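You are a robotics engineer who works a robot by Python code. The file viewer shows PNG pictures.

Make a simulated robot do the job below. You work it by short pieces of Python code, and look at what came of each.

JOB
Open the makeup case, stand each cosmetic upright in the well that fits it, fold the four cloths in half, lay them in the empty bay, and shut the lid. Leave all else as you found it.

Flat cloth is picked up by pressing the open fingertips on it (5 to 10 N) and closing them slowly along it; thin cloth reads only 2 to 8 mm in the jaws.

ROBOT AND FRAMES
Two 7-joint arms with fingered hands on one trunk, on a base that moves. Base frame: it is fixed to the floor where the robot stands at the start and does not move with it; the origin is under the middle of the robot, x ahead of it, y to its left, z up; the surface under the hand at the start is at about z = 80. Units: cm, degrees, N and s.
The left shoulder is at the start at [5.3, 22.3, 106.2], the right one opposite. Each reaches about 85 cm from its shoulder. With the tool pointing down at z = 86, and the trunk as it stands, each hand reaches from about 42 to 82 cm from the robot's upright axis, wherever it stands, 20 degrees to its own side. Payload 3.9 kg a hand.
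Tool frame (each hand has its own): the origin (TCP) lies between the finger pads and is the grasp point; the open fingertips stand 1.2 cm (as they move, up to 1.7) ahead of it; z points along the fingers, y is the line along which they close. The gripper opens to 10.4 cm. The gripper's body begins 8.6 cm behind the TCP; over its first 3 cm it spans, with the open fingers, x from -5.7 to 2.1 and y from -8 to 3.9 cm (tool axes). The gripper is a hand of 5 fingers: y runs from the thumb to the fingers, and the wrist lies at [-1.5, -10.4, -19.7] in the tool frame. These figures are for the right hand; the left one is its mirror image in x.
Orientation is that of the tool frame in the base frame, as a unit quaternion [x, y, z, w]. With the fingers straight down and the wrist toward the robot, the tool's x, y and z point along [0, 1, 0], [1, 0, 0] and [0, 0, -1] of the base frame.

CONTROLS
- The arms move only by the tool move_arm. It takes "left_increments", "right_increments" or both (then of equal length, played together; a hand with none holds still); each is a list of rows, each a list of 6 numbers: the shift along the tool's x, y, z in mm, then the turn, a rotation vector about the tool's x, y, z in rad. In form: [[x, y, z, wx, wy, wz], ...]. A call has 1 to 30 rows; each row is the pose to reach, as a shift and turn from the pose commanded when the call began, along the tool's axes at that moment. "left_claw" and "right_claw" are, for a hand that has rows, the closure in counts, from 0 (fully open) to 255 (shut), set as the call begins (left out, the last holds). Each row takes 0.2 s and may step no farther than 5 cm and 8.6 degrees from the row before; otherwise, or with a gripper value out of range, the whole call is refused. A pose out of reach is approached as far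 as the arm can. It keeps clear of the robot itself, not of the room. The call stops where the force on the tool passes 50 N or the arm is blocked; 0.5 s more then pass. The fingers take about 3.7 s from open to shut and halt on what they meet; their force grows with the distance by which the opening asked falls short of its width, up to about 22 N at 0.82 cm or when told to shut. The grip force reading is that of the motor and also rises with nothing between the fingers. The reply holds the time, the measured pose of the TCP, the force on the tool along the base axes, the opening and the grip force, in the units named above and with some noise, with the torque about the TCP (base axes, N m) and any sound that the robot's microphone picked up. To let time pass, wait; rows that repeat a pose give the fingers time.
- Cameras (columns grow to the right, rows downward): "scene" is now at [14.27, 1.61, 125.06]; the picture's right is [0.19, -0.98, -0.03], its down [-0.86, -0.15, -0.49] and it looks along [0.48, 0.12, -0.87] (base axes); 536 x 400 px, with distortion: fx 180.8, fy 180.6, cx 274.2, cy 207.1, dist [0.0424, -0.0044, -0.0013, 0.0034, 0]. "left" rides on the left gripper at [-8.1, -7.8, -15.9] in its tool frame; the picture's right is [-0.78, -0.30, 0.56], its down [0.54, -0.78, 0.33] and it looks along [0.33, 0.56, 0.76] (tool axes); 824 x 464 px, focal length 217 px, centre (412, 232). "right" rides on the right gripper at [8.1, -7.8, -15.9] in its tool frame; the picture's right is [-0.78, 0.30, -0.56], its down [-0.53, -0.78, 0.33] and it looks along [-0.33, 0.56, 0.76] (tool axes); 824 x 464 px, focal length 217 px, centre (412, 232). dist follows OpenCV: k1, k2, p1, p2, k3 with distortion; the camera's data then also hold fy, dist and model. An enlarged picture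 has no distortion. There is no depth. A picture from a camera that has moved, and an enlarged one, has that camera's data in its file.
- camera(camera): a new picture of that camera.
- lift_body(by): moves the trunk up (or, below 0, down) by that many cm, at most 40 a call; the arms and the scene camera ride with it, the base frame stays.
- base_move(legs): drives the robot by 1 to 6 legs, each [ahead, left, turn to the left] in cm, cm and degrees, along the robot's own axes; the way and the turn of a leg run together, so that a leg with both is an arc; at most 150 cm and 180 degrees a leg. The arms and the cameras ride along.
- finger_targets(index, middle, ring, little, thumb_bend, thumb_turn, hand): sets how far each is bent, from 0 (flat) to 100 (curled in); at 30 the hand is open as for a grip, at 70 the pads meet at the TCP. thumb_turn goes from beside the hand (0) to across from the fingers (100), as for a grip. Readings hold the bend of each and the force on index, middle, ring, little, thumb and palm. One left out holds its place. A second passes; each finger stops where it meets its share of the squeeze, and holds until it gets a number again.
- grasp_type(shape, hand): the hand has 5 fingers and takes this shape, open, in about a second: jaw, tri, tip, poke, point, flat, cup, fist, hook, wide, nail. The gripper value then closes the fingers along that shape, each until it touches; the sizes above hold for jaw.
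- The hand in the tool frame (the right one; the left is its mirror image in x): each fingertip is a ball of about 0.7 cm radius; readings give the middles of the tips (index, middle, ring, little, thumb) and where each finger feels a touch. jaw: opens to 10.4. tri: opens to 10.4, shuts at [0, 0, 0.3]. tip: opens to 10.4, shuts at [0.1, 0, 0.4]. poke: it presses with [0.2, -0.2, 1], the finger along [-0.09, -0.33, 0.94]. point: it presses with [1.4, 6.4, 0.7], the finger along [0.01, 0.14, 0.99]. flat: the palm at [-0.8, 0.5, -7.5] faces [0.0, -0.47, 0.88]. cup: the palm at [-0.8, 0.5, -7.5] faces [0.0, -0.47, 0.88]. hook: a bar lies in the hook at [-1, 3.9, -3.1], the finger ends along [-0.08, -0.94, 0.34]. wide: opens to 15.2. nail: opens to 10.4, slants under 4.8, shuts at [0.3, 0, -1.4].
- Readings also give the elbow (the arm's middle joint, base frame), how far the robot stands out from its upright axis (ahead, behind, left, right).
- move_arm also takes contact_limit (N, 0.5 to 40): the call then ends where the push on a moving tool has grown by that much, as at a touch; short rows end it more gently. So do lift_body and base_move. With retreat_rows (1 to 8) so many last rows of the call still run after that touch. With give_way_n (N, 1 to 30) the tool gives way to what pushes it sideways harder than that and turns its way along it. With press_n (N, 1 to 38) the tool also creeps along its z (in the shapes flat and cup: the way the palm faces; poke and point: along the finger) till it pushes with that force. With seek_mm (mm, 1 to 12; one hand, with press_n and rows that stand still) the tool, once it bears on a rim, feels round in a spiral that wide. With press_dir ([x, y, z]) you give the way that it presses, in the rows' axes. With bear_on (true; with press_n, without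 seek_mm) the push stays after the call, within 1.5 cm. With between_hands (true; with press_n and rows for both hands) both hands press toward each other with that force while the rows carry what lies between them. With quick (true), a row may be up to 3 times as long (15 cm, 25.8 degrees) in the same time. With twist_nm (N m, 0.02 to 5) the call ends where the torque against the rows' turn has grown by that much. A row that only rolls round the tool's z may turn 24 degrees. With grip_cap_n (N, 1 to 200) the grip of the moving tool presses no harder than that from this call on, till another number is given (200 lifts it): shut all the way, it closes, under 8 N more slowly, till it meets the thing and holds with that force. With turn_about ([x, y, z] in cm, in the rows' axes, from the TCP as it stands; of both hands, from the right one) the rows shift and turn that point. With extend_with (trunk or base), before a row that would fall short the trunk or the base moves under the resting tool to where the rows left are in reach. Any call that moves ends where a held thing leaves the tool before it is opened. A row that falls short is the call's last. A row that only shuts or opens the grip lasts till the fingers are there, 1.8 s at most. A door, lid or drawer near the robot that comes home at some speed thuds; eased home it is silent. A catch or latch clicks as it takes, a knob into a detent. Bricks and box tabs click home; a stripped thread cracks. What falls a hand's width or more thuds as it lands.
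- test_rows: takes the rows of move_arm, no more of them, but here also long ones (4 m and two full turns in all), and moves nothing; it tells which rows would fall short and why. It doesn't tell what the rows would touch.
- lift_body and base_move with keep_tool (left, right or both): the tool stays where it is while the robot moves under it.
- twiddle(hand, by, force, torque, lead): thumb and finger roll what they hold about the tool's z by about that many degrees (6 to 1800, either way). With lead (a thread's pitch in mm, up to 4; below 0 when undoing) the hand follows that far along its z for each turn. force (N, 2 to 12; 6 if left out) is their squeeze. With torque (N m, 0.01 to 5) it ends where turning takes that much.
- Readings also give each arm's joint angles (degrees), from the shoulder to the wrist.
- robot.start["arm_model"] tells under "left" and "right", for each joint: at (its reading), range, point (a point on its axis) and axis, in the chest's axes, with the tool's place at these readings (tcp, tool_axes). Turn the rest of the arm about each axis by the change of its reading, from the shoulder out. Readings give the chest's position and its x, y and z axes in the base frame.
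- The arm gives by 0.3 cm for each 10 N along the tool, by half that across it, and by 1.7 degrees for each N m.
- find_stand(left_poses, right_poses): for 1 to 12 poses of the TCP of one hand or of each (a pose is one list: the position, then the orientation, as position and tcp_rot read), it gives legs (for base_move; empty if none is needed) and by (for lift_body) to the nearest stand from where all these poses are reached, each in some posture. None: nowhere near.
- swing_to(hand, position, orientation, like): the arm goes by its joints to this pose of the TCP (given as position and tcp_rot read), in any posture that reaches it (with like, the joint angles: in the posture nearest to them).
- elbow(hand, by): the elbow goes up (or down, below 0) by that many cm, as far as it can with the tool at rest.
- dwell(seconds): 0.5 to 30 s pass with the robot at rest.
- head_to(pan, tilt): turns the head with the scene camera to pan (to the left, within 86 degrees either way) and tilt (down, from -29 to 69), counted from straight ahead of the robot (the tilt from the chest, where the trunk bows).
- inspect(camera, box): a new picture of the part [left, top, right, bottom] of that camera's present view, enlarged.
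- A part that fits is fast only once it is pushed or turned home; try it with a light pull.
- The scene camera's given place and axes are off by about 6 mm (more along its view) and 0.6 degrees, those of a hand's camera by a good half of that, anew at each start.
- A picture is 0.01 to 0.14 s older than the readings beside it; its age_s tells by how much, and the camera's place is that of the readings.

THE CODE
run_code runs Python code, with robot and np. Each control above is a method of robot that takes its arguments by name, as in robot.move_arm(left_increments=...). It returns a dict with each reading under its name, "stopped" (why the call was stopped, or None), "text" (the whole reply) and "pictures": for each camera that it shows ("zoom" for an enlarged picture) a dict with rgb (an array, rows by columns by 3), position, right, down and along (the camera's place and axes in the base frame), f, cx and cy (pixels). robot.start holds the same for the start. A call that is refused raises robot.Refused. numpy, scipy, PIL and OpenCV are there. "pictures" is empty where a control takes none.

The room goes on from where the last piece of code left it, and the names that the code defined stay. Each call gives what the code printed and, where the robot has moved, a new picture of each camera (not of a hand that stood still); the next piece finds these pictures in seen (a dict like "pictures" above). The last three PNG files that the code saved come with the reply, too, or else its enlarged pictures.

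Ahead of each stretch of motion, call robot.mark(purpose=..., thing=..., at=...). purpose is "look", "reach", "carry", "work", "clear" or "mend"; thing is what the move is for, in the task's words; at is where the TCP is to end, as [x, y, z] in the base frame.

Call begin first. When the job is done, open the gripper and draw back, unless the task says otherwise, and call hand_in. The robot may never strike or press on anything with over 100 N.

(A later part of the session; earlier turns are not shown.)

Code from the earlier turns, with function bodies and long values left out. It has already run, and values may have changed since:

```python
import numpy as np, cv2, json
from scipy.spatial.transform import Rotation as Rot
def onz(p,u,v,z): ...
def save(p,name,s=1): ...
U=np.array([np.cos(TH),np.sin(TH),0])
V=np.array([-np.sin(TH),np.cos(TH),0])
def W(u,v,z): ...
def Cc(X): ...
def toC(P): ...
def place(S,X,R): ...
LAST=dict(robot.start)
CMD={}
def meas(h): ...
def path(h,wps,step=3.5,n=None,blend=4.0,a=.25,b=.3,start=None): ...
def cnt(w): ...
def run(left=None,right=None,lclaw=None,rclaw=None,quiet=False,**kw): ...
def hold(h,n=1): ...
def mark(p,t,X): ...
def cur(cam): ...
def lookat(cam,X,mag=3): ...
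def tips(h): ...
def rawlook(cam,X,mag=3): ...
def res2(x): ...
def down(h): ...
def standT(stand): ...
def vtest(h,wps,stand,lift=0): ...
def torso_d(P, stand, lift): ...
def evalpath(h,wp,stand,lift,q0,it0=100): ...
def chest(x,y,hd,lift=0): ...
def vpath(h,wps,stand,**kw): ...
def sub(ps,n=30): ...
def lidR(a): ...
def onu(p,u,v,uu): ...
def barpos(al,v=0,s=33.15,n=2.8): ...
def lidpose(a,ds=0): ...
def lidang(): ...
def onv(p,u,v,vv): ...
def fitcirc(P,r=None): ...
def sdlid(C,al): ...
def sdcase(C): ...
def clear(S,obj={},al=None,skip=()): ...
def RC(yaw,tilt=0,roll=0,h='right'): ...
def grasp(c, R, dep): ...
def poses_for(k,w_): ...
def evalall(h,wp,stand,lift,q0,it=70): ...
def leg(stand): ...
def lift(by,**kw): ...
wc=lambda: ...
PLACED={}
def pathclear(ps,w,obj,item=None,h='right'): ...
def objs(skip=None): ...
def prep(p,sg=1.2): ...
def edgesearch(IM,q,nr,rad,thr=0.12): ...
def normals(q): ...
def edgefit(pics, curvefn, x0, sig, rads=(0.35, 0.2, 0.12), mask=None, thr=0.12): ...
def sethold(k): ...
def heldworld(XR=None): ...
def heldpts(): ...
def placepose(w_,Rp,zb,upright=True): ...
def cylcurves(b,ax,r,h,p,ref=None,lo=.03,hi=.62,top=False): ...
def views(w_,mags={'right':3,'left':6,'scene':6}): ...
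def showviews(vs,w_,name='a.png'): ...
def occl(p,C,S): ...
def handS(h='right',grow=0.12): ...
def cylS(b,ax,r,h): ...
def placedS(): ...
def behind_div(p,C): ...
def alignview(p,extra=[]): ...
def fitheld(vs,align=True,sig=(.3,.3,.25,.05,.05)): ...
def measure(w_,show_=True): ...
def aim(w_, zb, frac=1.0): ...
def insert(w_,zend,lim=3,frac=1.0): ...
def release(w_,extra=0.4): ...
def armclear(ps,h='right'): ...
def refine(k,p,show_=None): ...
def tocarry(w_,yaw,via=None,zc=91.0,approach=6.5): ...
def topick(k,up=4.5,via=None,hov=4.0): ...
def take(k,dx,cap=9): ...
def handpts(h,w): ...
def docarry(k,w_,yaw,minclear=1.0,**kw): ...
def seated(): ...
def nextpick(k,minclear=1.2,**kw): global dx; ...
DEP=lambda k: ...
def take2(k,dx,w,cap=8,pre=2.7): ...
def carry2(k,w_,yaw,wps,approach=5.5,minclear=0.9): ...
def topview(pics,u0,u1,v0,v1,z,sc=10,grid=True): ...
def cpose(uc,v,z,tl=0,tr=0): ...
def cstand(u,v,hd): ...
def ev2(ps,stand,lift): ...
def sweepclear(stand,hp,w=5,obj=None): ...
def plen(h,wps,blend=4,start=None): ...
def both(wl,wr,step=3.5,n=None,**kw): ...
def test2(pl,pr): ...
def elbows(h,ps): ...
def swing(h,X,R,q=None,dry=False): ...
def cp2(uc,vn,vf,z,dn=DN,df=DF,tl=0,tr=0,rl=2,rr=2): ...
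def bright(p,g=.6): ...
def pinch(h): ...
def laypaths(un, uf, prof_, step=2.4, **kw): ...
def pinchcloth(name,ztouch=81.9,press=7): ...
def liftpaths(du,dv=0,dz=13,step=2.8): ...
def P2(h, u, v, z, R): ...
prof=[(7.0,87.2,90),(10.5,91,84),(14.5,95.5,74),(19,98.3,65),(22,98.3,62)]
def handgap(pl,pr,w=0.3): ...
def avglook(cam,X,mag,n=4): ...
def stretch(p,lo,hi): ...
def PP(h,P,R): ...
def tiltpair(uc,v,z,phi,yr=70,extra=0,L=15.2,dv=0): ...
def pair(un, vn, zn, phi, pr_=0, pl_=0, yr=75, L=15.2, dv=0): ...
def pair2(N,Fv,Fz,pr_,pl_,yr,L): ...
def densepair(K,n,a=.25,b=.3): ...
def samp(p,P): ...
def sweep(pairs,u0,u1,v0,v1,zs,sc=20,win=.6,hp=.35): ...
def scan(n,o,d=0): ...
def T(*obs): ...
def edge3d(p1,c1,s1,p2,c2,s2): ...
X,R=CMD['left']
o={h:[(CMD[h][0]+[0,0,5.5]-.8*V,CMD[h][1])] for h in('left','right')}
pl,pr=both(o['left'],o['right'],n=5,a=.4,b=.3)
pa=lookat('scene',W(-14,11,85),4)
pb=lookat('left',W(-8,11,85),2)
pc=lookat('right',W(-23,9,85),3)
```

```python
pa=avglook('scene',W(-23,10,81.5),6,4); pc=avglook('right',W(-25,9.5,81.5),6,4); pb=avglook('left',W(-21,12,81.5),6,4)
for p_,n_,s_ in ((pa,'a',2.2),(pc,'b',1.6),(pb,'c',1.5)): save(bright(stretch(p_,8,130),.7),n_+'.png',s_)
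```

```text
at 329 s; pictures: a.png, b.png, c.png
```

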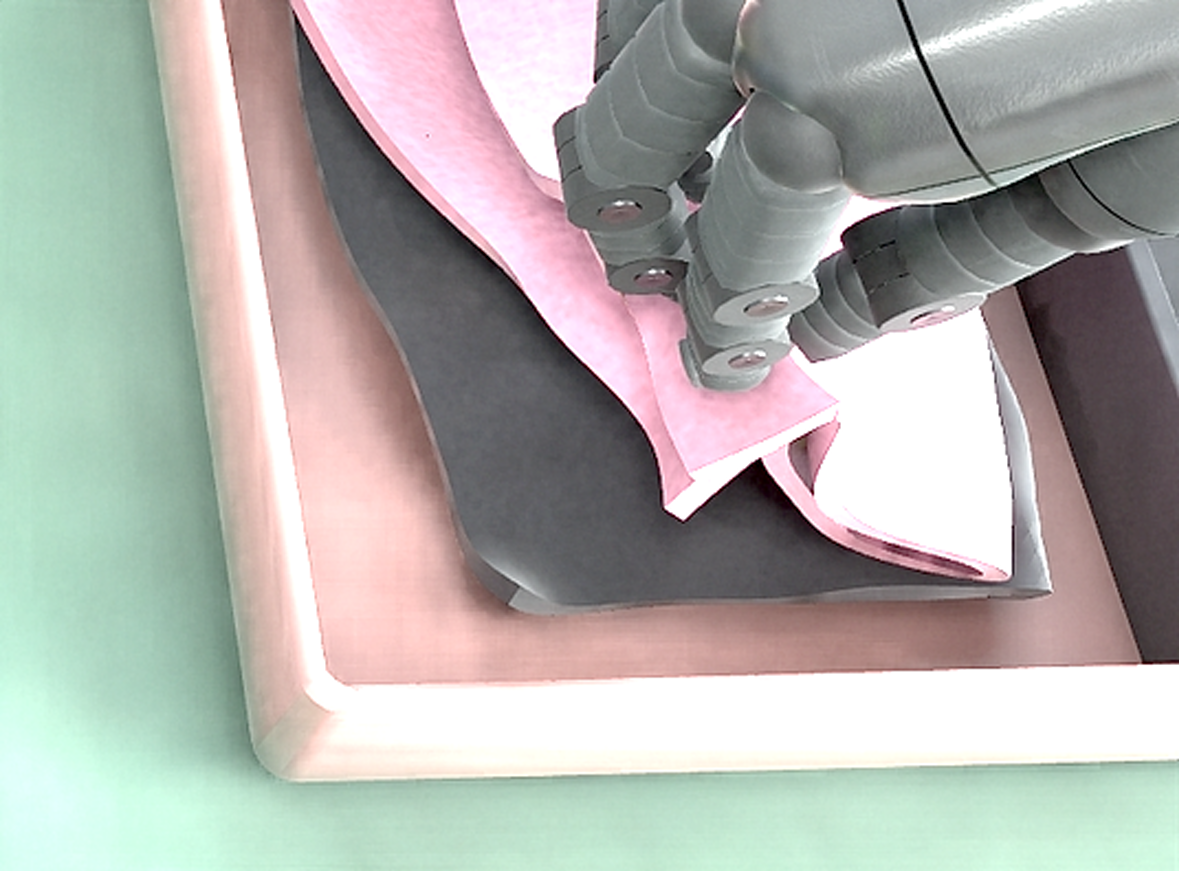

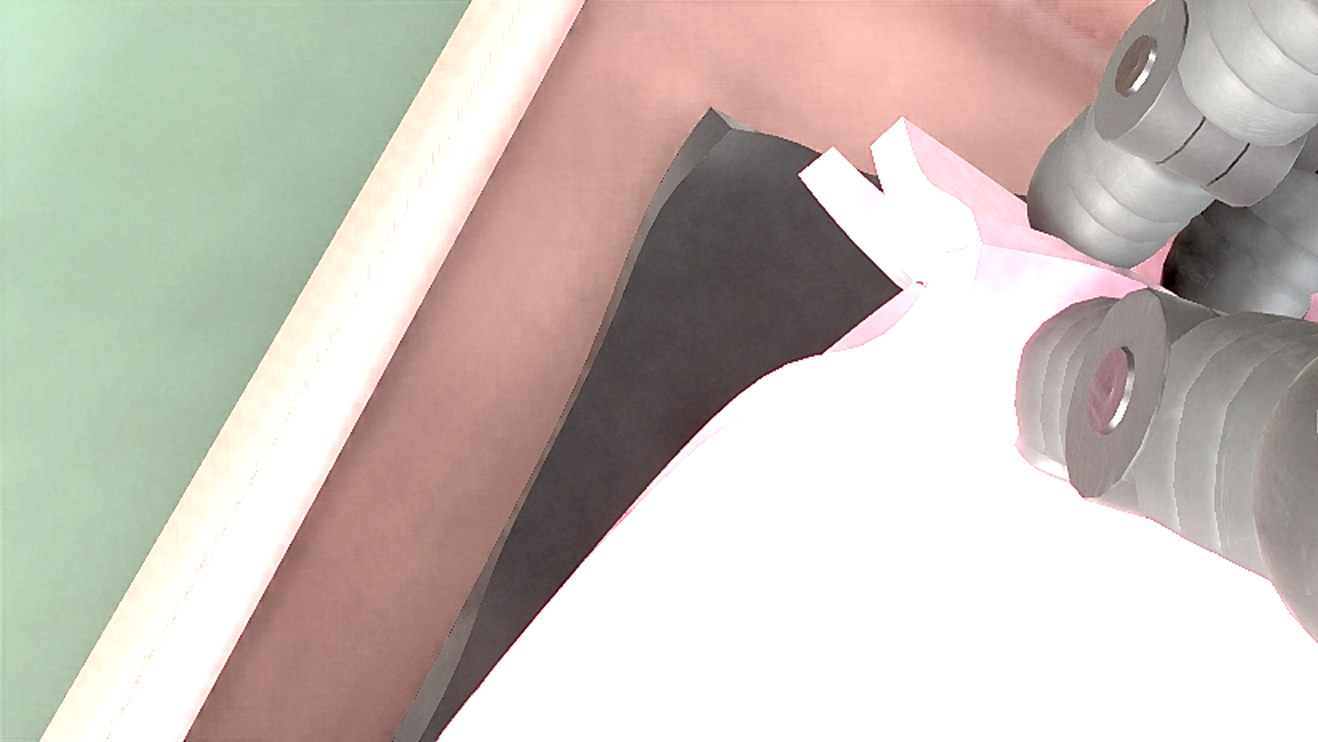

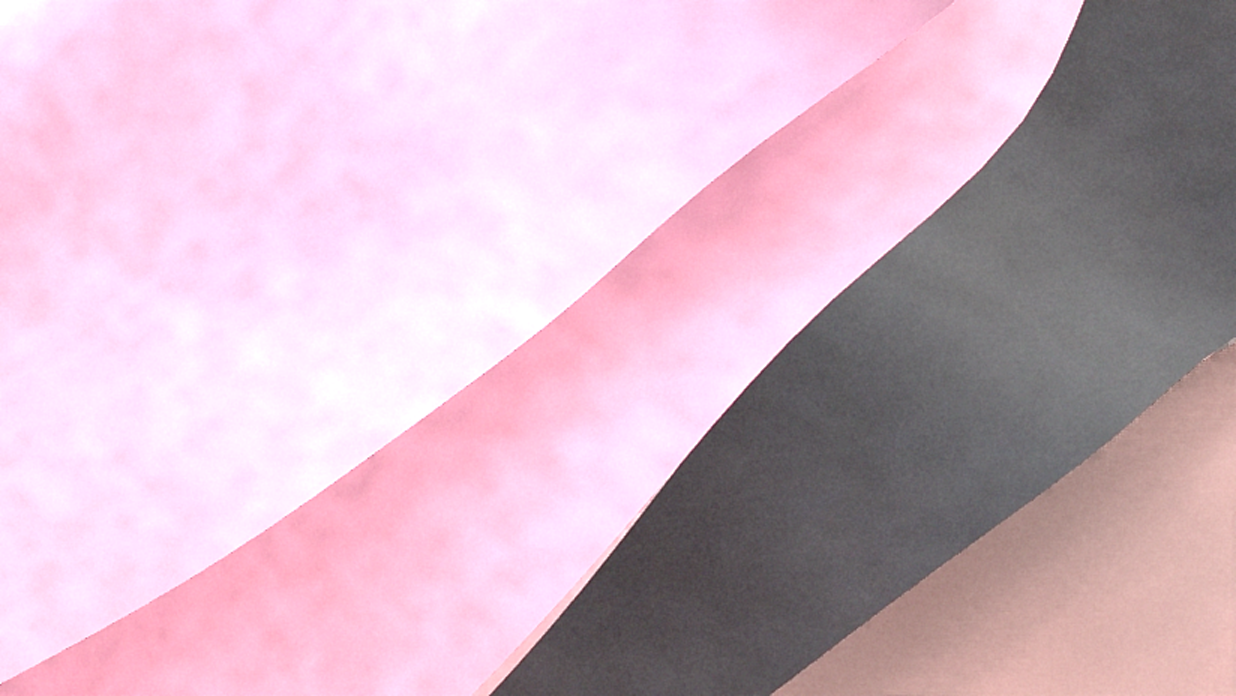

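```python
X,R=CMD['right']
pr=path('right',[(W(-23.7,11.0,84.9),R)],n=4,a=.2,b=.3)
mark('mend','pink cloth',W(-22,9,85.8))
run(right=pr,quiet=True)
pr=path('right',[(W(-23.5,10.8,86.3),R),(W(-22,9.3,86.6),R)],n=5,a=.5,b=.3,blend=1)
run(right=pr,rclaw=cnt(3.8))
print(toC(tips('right')))
pa=lookat('scene',W(-14,11,85),4); pb=lookat('left',W(-15,11,85),2.3); pc=lookat('right',W(-22,9,84),3)
save(bright(pa,.7),'a.png',2);save(bright(pb,.7),'b.png',1.3);save(bright(pc,.7),'c.png',1.3)
```

```text
t 331.3 stopped: None | base [3.66, 37.07, -17.5] chest [4.34, 36.37, 107.67]
  right uvz [-21.94   9.1   86.18] err [ 0.05 -0.2  -0.42] 0.4deg F [0.2, -0.3, 1.3] M [-0.07, 0.02, 0.01] w 3.91 g 0.1 ff [0.0, 0.1, 0.0, 0.0, 0.0, 0.1]
     q [90.2, 57.7, -83.7, 121.3, 113.1, -62.4, -45.5] elbow [-41. -24. 105.]
   * right joints allow a turn about the tool's z of : [60.0, -160.0]
[[-22.53  11.85  85.87]
 [-20.89  11.82  85.88]
 [-19.29  11.8   86.29]
 [-17.76  11.98  87.54]
 [-21.89   6.33  85.74]]
at 331 s; pictures: scene, right, a.png, b.png, c.png
```

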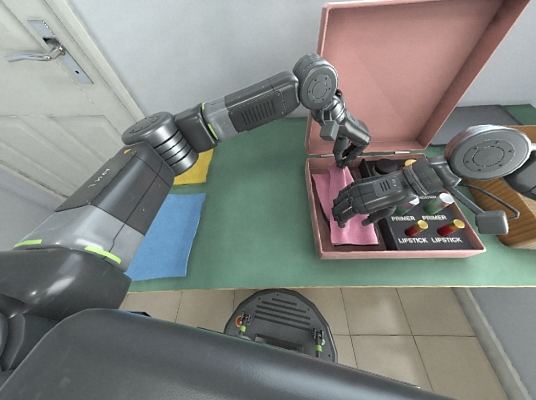

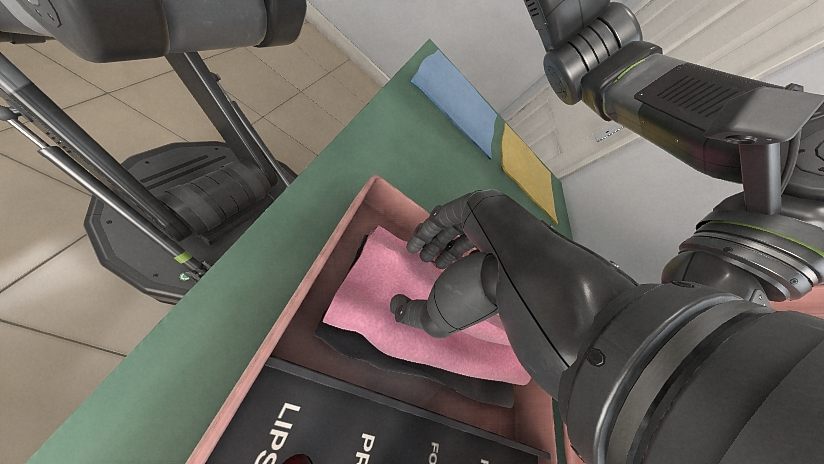

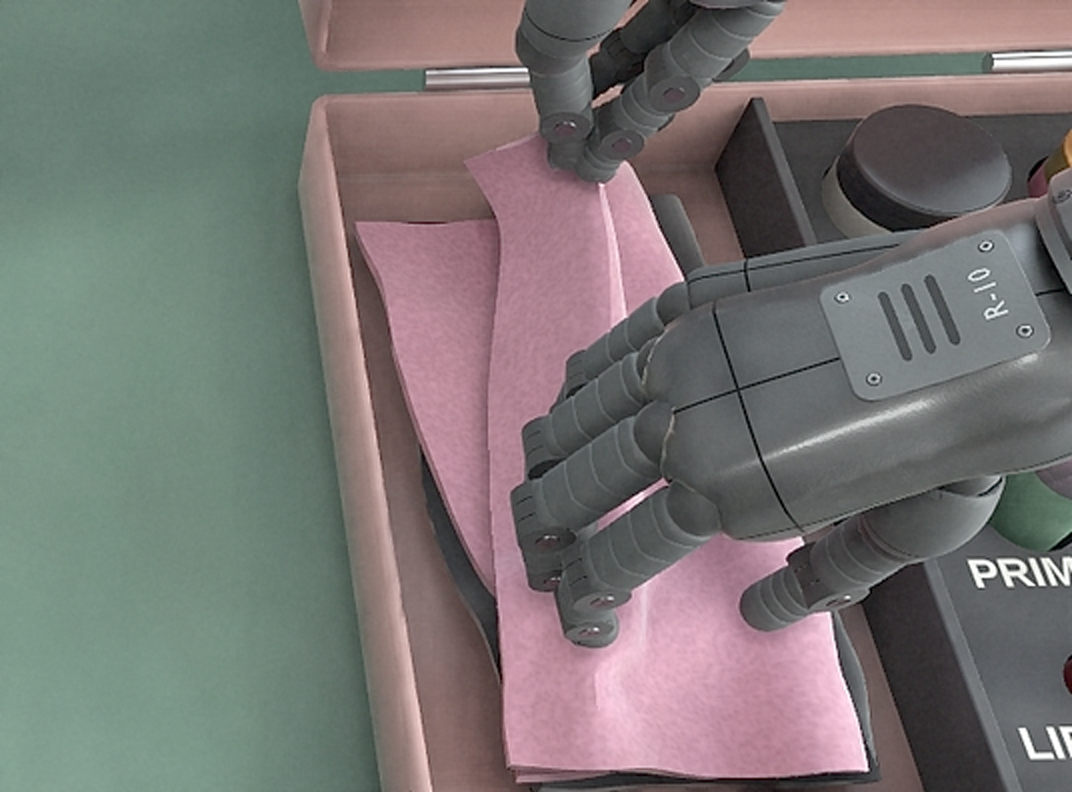

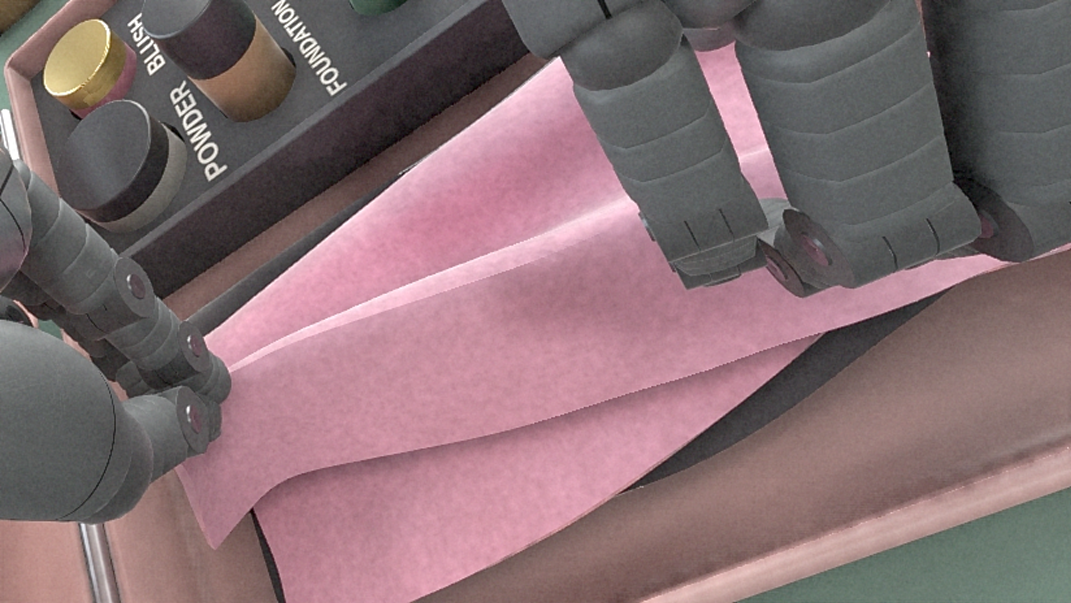

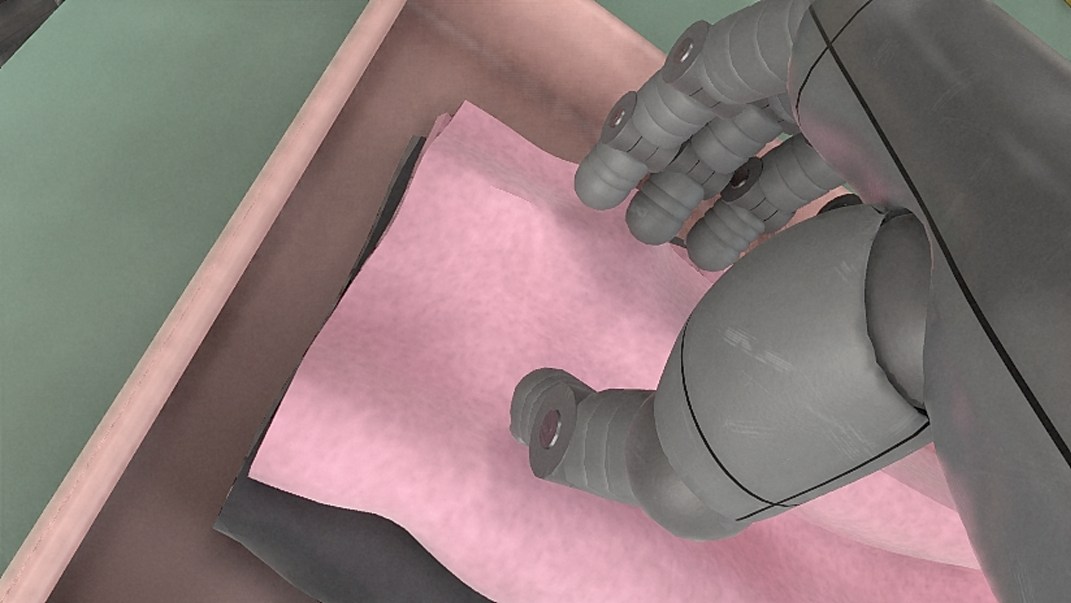

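```python
for z in (84,84.5,85,85.5,86):
    print(z,'scene',Cc(onz(pa,643/2,600/2,z))[:2],Cc(onz(pa,620/2,680/2,z))[:2],'left',Cc(onz(pb,630/1.3,203/1.3,z))[:2],Cc(onz(pb,760/1.3,152/1.3,z))[:2],'right',Cc(onz(pc,490/1.3,187/1.3,z))[:2],Cc(onz(pc,570/1.3,205/1.3,z))[:2])
print('top near',T((pa,505,765,2),(pc,465,101,1.3)))
p2=avglook('right',W(-22,11,84.5),6,3);p1=avglook('scene',W(-22,11,84.5),6,3)
save(stretch(p2,60,200),'a.png',1.5);save(stretch(p1,60,230),'b.png',2)
```

```text
84 scene [-20.97   9.12] [-23.69  10.44] left [-18.22   9.07] [-21.17   9.58] right [-24.41  11.05] [-22.21  11.86]
84.5 scene [-21.2    9.34] [-23.89  10.64] left [-18.1    9.27] [-20.99   9.76] right [-24.57  10.75] [-22.43  11.54]
85 scene [-21.44   9.55] [-24.09  10.84] left [-17.99   9.47] [-20.8    9.95] right [-24.73  10.45] [-22.65  11.22]
85.5 scene [-21.67   9.77] [-24.29  11.05] left [-17.87   9.67] [-20.61  10.13] right [-24.89  10.15] [-22.88  10.9 ]
86 scene [-21.9    9.99] [-24.49  11.25] left [-17.76   9.86] [-20.42  10.32] right [-25.05   9.85] [-23.1   10.58]
top near (array([-25.63,  13.96,  82.28]), [0.11, 0.11])
at 331 s; pictures: a.png, b.png
```

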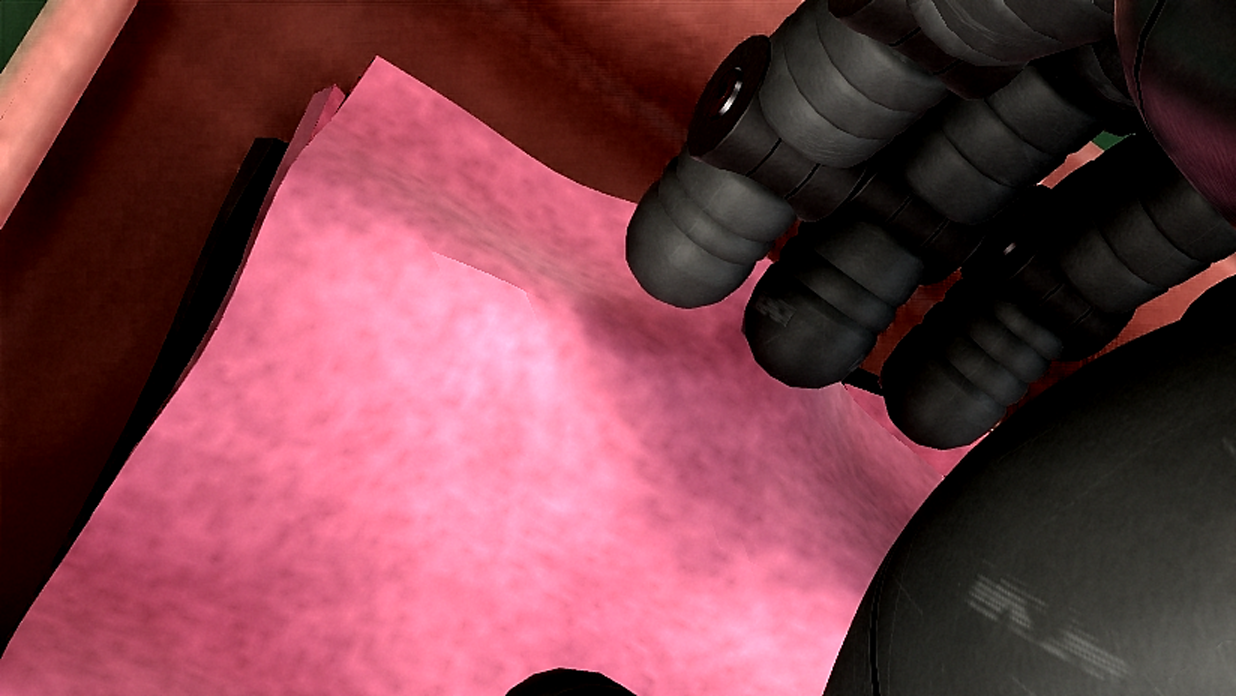

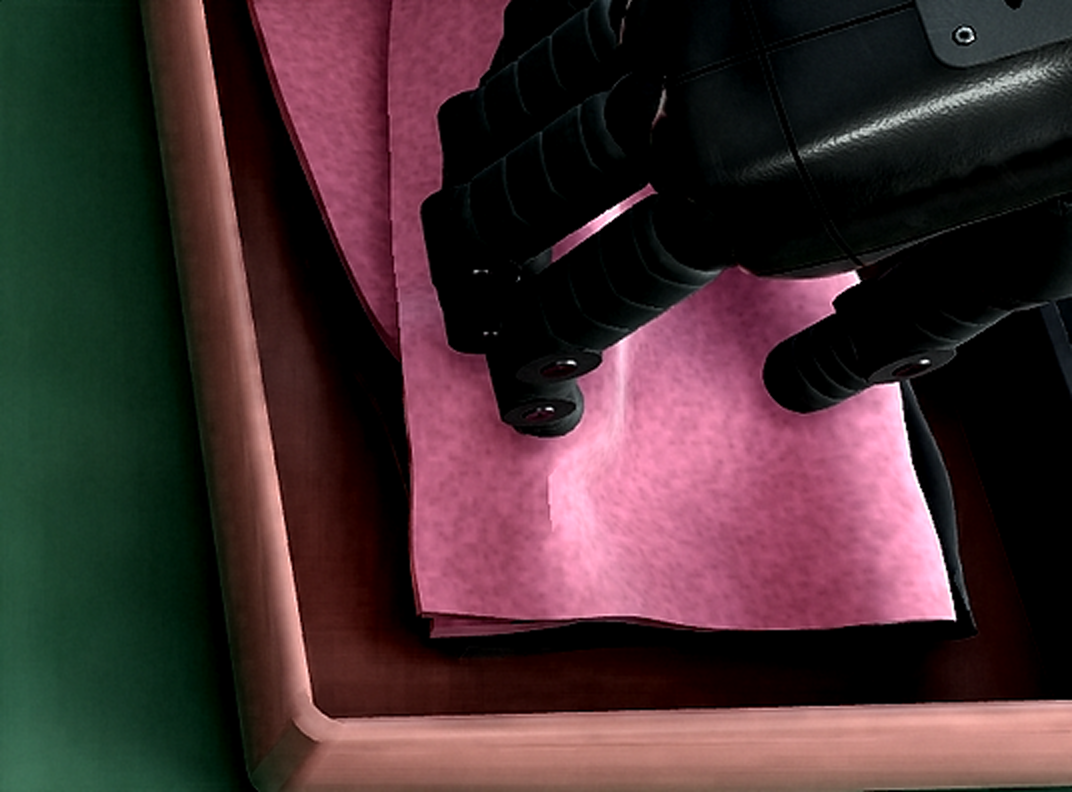

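```python
X,R=CMD['right']
pr=path('right',[(W(-21.3,10.4,85.0),R)],n=3,a=0,b=.3)
mark('mend','pink cloth',pr[-1][0])
run(right=pr,quiet=True);print(LAST['right_contact_force'])
run(right=hold('right',9),rclaw=255,grip_cap_n=7)
print(toC(tips('right')))
pa=lookat('scene',W(-14,11,85),4); pb=lookat('left',W(-15,11,85),2.3); pc=lookat('right',W(-22,9,84),3)
save(bright(pa,.7),'a.png',2);save(bright(pb,.7),'b.png',1.3);save(bright(pc,.7),'c.png',1.3)
```

```text
[-0.1, -0.3, 1.3]
t 336.4 stopped: None | base [3.66, 37.07, -17.5] chest [4.35, 36.38, 107.68]
  right uvz [-21.27  10.27  84.65] err [ 0.02 -0.14 -0.35] 0.4deg F [0.0, -0.3, 1.6] M [-0.04, -0.01, 0.01] w 0.0 g 7.0 ff [0.1, 0.0, 0.0, 0.1, 0.0, 0.0]
     q [88.6, 55.2, -84.7, 120.1, 110.6, -60.6, -44.8] elbow [-40. -24. 104.]
   * left_mean force : [-0.31, 0.1, 0.17]
   * right_mean force : [-0.04, -0.21, 1.43]
   * right joints allow a turn about the tool's z of : [70.0, -160.0]
[[-21.73  10.39  84.41]
 [-20.06  10.59  83.97]
 [-18.6   10.31  84.62]
 [-17.16  10.43  85.85]
 [-21.18   9.04  84.17]]
at 336 s; pictures: scene, right, a.png, b.png, c.png
```

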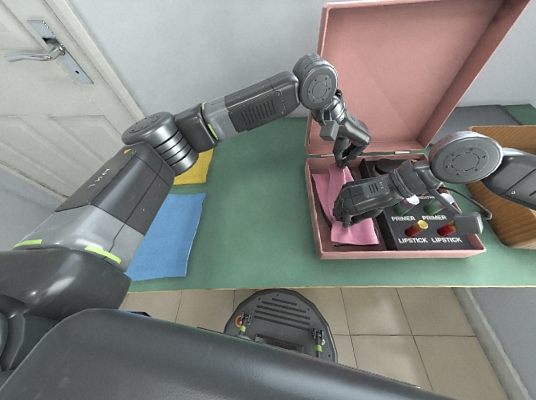

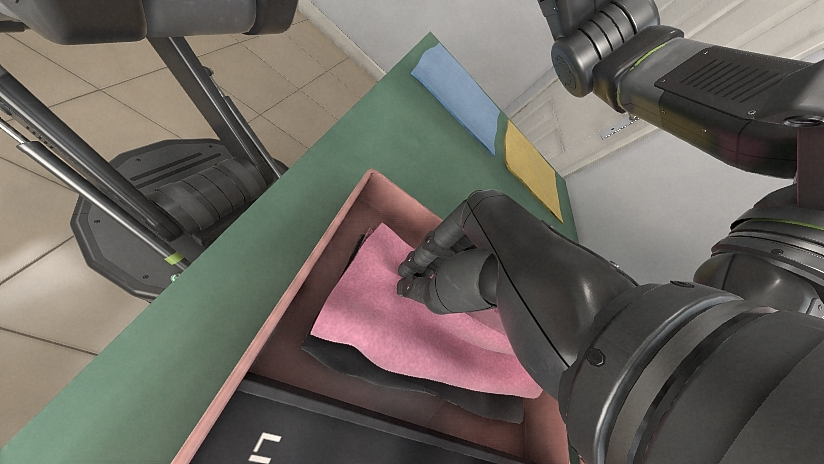

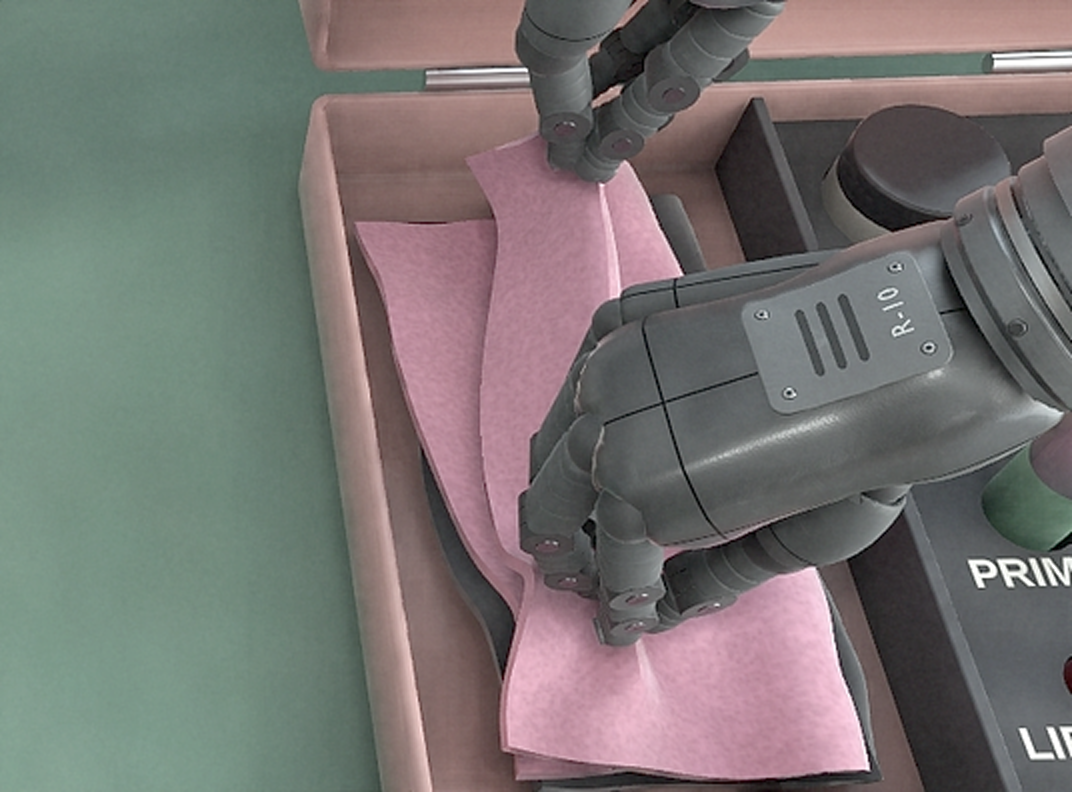

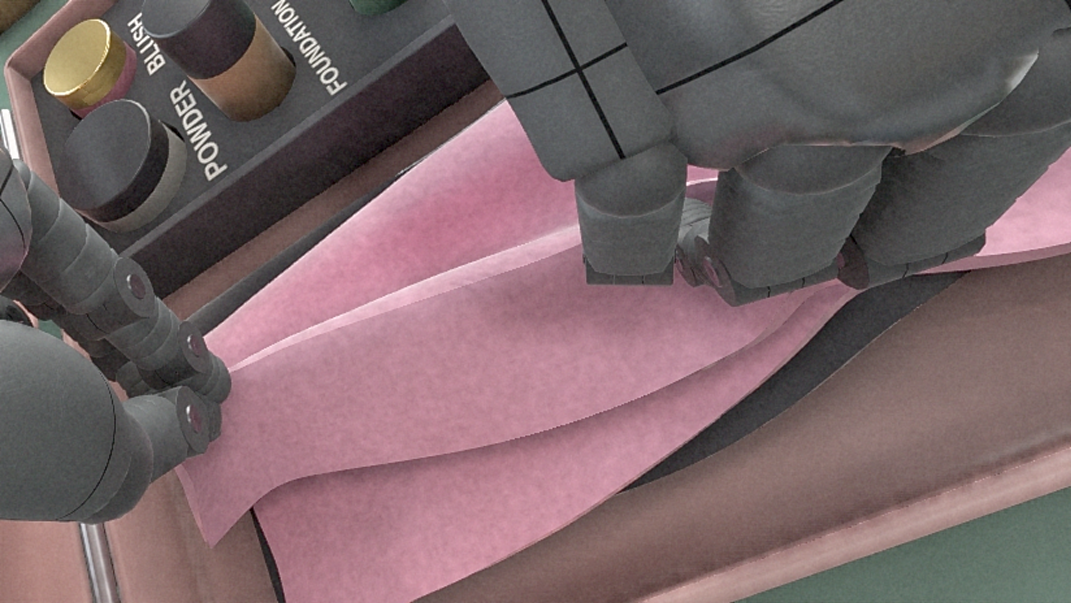

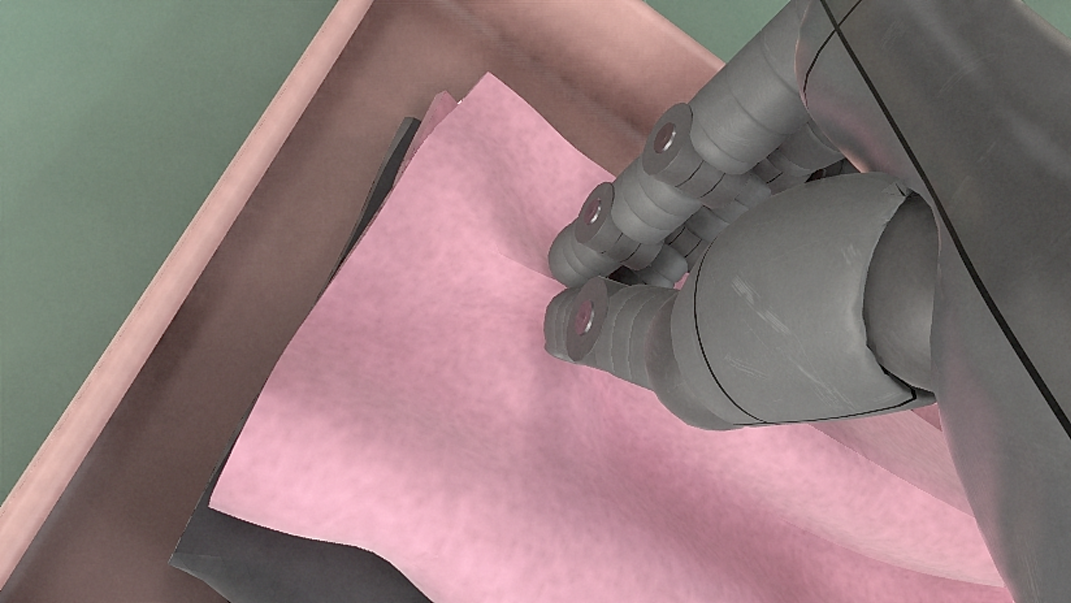

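```python
PIN={h:meas(h)[1].T@(pinch(h)-meas(h)[0]) for h in ('left','right')}
print(Cc(pinch('left')),Cc(pinch('right')),np.linalg.norm(pinch('left')-pinch('right')))
from scipy.interpolate import PchipInterpolator as PI
def pair3(un,uf,vn,vf,zn,zf,tl,tr,ll=0,yr=90):
    # pinch points; tl,tr: wrists dropped outward; ll: left hand leaning toward the robot
    q=lambda ax,a_:Rot.from_rotvec(np.radians(a_)*ax).as_matrix()
    return PP('left',W(uf,vf,zf),q(-V,ll)@q(-U,tl)@RC(-90,0,2,'left')),PP('right',W(un,vn,zn),q(U,tr)@RC(yr,0,2,'right'))
def dense3(K,step=3.0,a=.25,b=.3,n=None):
    K=np.array(K,float);d=np.maximum(np.linalg.norm(np.diff(K[:,[0,2,4]],axis=0),axis=1),np.linalg.norm(np.diff(K[:,[1,3,5]],axis=0),axis=1))
    s=np.r_[0,np.cumsum(d)];f=PI(s,K)
    if n is None:
        n=1
        while np.diff(np.r_[0,prof(n,a,b)]).max()*s[-1]>step: n+=1
    o=[pair3(*k) for k in f(prof(n,a,b)*s[-1])]
    return [x[0] for x in o],[x[1] for x in o]
def now3(tl=0,tr=0,ll=0,yr=90):
    l_=Cc(CMD['left'][0]+CMD['left'][1]@PIN['left']-[0,0,.28]);r_=Cc(CMD['right'][0]+CMD['right'][1]@PIN['right']-[0,0,.28])
    return (r_[0],l_[0],r_[1],l_[1],r_[2],l_[2],tl,tr,ll,yr)
l_,r_=pair3(-21,-5.6,14,14,107,107,20,20);print(Cc(l_[0]+l_[1]@[1.5,-10.4,-19.7]),Cc(r_[0]+r_[1]@[-1.5,-10.4,-19.7]))
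k0=now3();print(k0)
for t_ in (0,12,24):
    K=[k0,(-21.2,-5.5,7.5,7.5,91,92,0,0,3,90),(-21.3,-5.5,6,6,95.5,95.5,t_*.3,t_*.3,5,90),(-21.3,-5.5,9.5,9.5,102,102,t_*.7,t_*.7,5,90),(-21.3,-5.5,14,14,107.5,107.5,t_,t_,5,90),(-21.3,-5.5,21,21,107.5,107.5,t_,t_,5,90)]
    pl,pr=dense3(K)
    print(t_,len(pl),test2(pl,pr)[:420],pathclear(pl,.3,PLACED,h='left'),pathclear(pr,.3,PLACED,h='right'),handgap(pl,pr).min())
    for h,p in (('left',pl),('right',pr)):
        m=evalpath(h,p,LAST['robot x, y, heading'],1,LAST[h+'_joint angles']);print('   ',h,np.round(m[:3],1),m[3][-1].round(0),Cc(m[4][-1]).round(0))
```

```text
[-5.57  9.37 88.56] [-21.04   9.77  84.18] 16.07678380683106
[ -4.3   30.86 122.06] [-19.73  -2.71 122.26]
(np.float64(-21.072500000000005), np.float64(-5.5559229027392325), np.float64(9.898520020533745), np.float64(9.398592980672612), np.float64(84.25221363829786), np.float64(88.29722488755623), 0, 0, 0, 90)
0 15 every row is in reach ((2.6, 'lid'), 0, 15) ((3.8, 'case'), 0, 15) 6.3
    left [33.2  0.  21.3] [114.  32. -75.  93. 109. -73. -13.] [-13.  59. 116.]
    right [22.4  0.  14.6] [111.  32. -66. 111. 123. -77. -15.] [-29. -15. 114.]
12 15 every row is in reach ((2.6, 'lid'), 0, 15) ((3.8, 'case'), 0, 15) 6.7
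    left [35.   0.  21.9] [105.  37. -66.  99. 107. -65. -15.] [-13.  62. 111.]
    right [22.4  0.  15.1] [100.  35. -56. 114. 122. -72. -17.] [-30. -17. 109.]
24 15 every row is in reach ((2.6, 'lid'), 0, 15) ((3.8, 'case'), 0, 15) 6.5
    left [35.8  0.  22.4] [ 94.  41. -57. 104. 107. -58. -18.] [-14.  64. 106.]
    right [22.4  0.  15.5] [ 86.  37. -46. 117. 121. -68. -20.] [-31. -18. 103.]
at 336 s; pictures: scene
```

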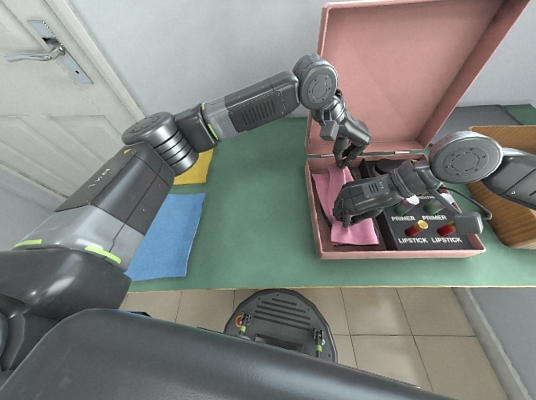

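```python
t_=12
K=[k0,(-21.3,-5.5,7.5,7.5,91,92,0,0,3,88),(-21.4,-5.5,6,6,95.5,95.5,t_*.3,t_*.3,5,85),(-21.4,-5.5,9.5,9.5,102,102,t_*.7,t_*.7,5,82),(-21.4,-5.5,14,14,107.5,107.5,t_,t_,5,80),(-21.4,-5.5,21,21,107.5,107.5,t_,t_,5,80)]
pl,pr=dense3(K,step=2.8,a=.3);KL=K[-1]
mark('mend','pink cloth',pr[-1][0])
run(left=pl,right=pr,lclaw=255,rclaw=255,grip_cap_n=14)
pa=lookat('scene',W(-14,17,92),2.4); pb=lookat('left',W(-14,20,95),1.4); pc=lookat('right',W(-16,14,88),1.8)
save(bright(pa,.7),'a.png',2);save(bright(pb,.7),'b.png',1.3);save(bright(pc,.7),'c.png',1.3)
```

```text
t 340.3 stopped: None | base [3.66, 37.07, -17.5] chest [4.37, 36.47, 107.66]
  left uvz [ -5.76  20.89 108.09] err [-0.02  0.11 -0.06] 0.4deg F [-0.3, 0.3, 0.1] M [-0.03, 0.01, 0.01] w 0.0 g 14.2 ff [0.0, 0.1, 0.1, 0.0, 0.0, 0.0]
     q [96.6, 33.3, -54.5, 97.7, 100.5, -73.6, -13.3] elbow [-13.  60. 108.]
  right uvz [-21.43  21.21 108.  ] err [ 0.09 -0.22 -0.35] 0.5deg F [0.2, 0.0, 1.0] M [-0.14, 0.01, 0.0] w 0.0 g 14.3 ff [0.1, 0.0, 0.0, 0.0, 0.1, 0.0]
     q [114.0, 42.2, -73.8, 116.7, 127.0, -58.6, -13.8] elbow [-35. -19. 115.]
   * left joints allow a turn about the tool's z of : [140.0, -210.0]
   * right joints allow a turn about the tool's z of : [210.0, -160.0]
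at 341 s; pictures: scene, right, left, a.png, b.png, c.png
```

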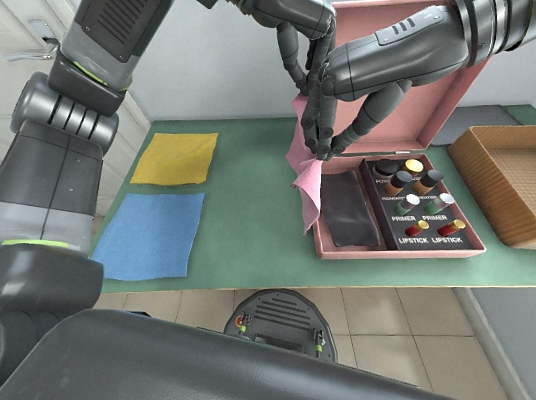

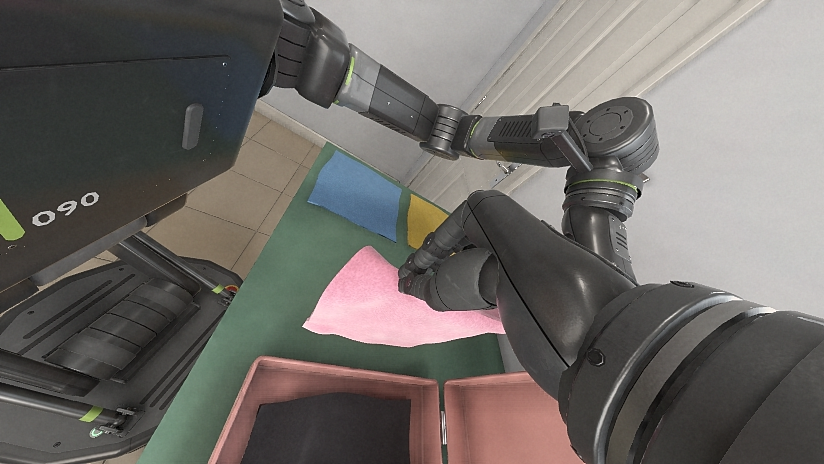

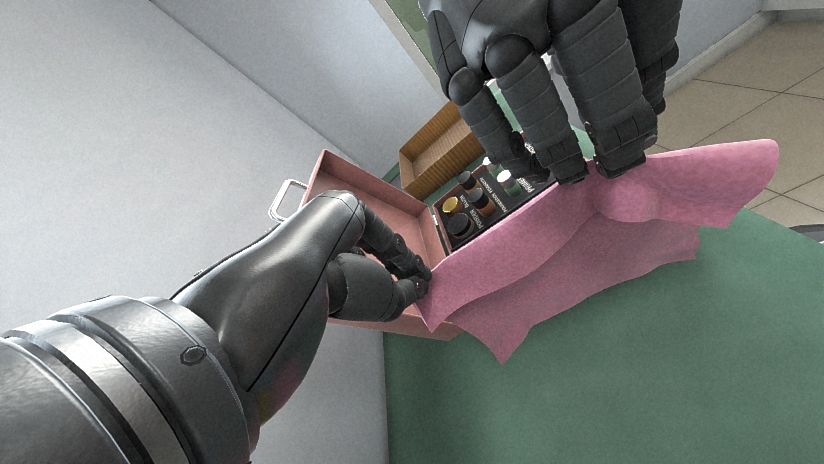

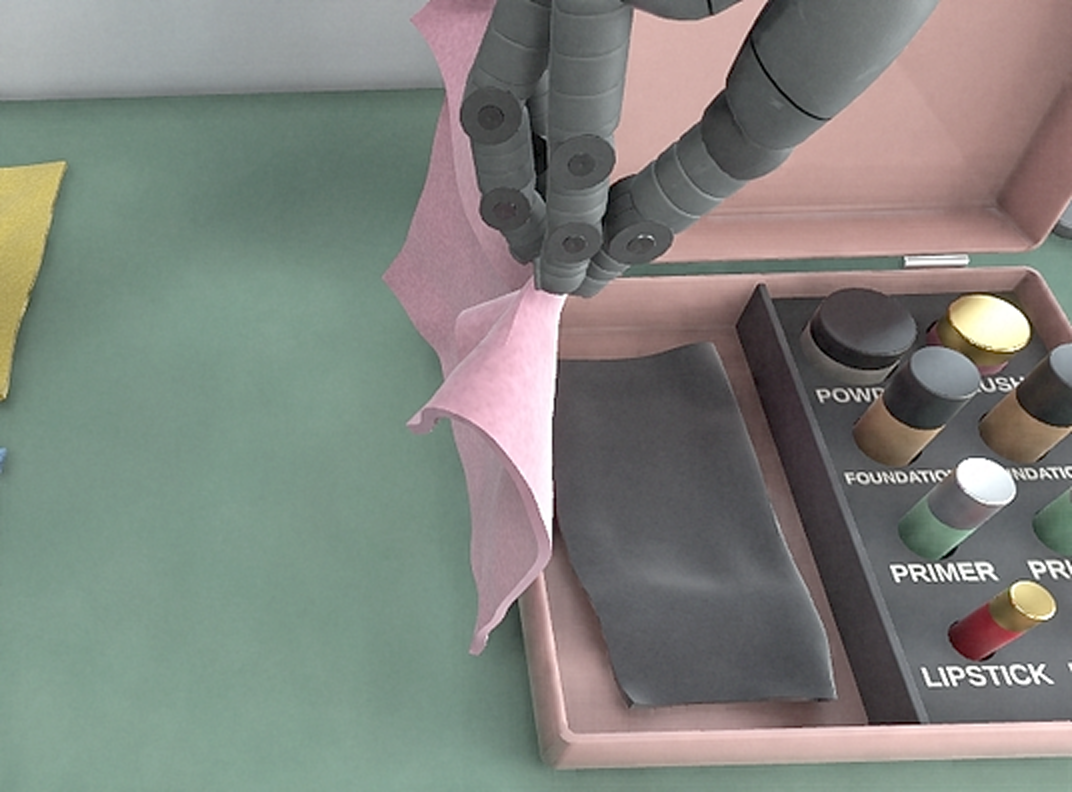

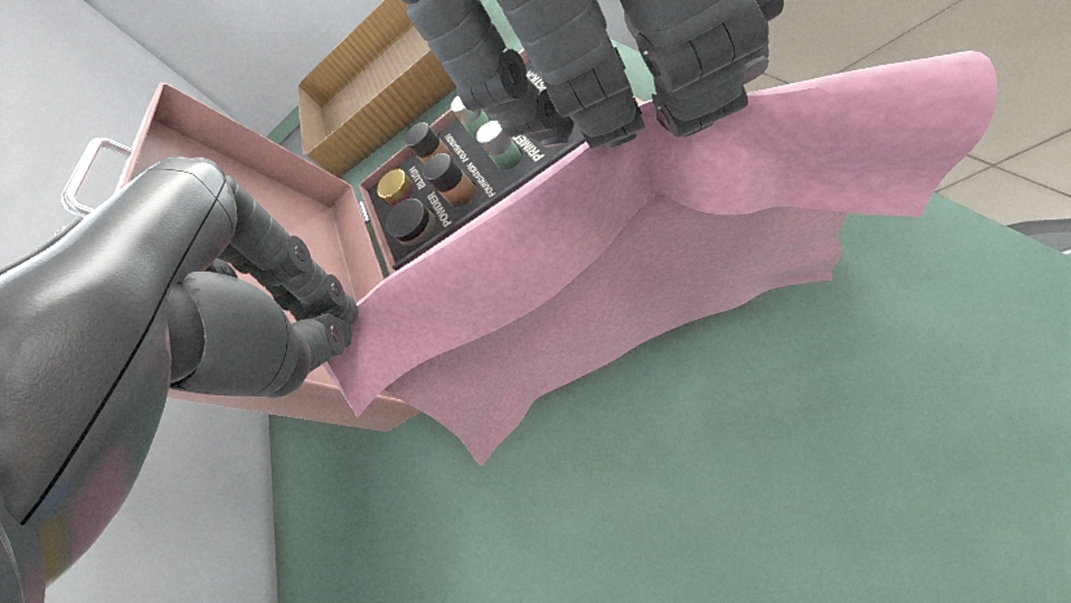

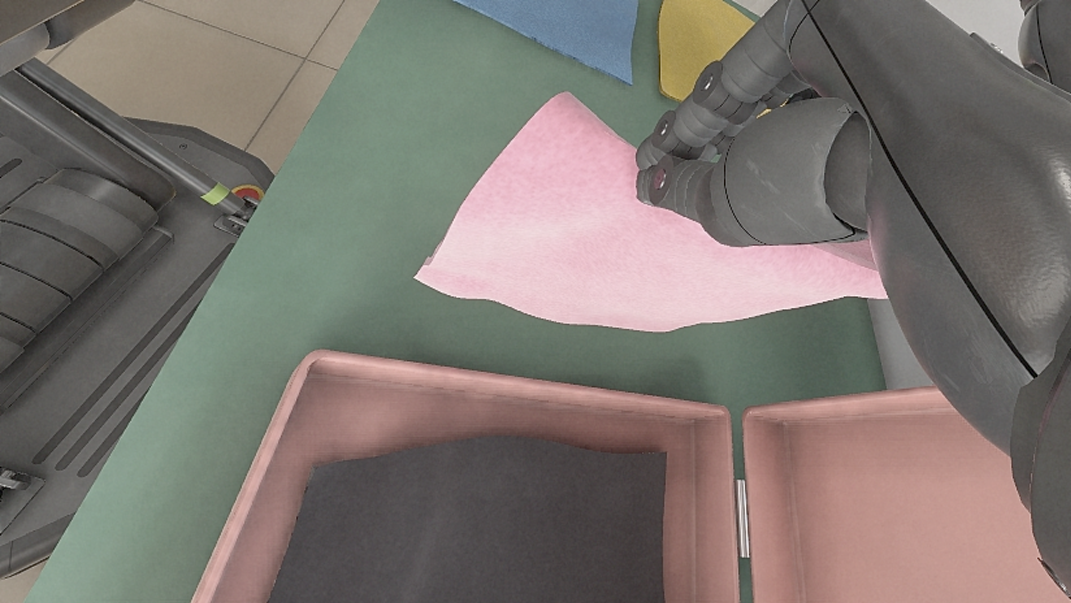

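```python
print('near bottom',T((pa,476,652,2),(pc,415,278,1.3)),T((pa,476,652,2),(pb,832,280,1.3)))
print('far bottom',T((pa,383,277,2),(pb,483,465,1.3)))
print('near flap',T((pa,408,428,2),(pb,921,217,1.3)),'far flap',T((pa,410,20,2),(pb,358,416,1.3)))
print(Cc(pinch('left')),Cc(pinch('right')))
B1=avglook('scene',W(-14,8,82),4.5,4);B2=avglook('right',W(-14,9,82),3.2,3)
save(bright(stretch(B1,10,140),.8),'a.png',2.2);save(bright(stretch(B2,10,140),.8),'b.png',1.5)
```

```text
near bottom (array([-25.26,  21.33,  87.  ]), [0.08, 0.08]) (array([-25.39,  21.47,  87.01]), [0.17, 0.17])
far bottom (array([-2.87, 24.54, 89.25]), [0.17, 0.17])
near flap (array([-23.26,  25.37, 102.11]), [0.22, 0.22]) far flap (array([ -3.6 ,  24.13, 104.47]), [0.17, 0.17])
[ -5.54  21.06 107.7 ] [-21.31  20.87 107.53]
at 343 s; pictures: a.png, b.png
```

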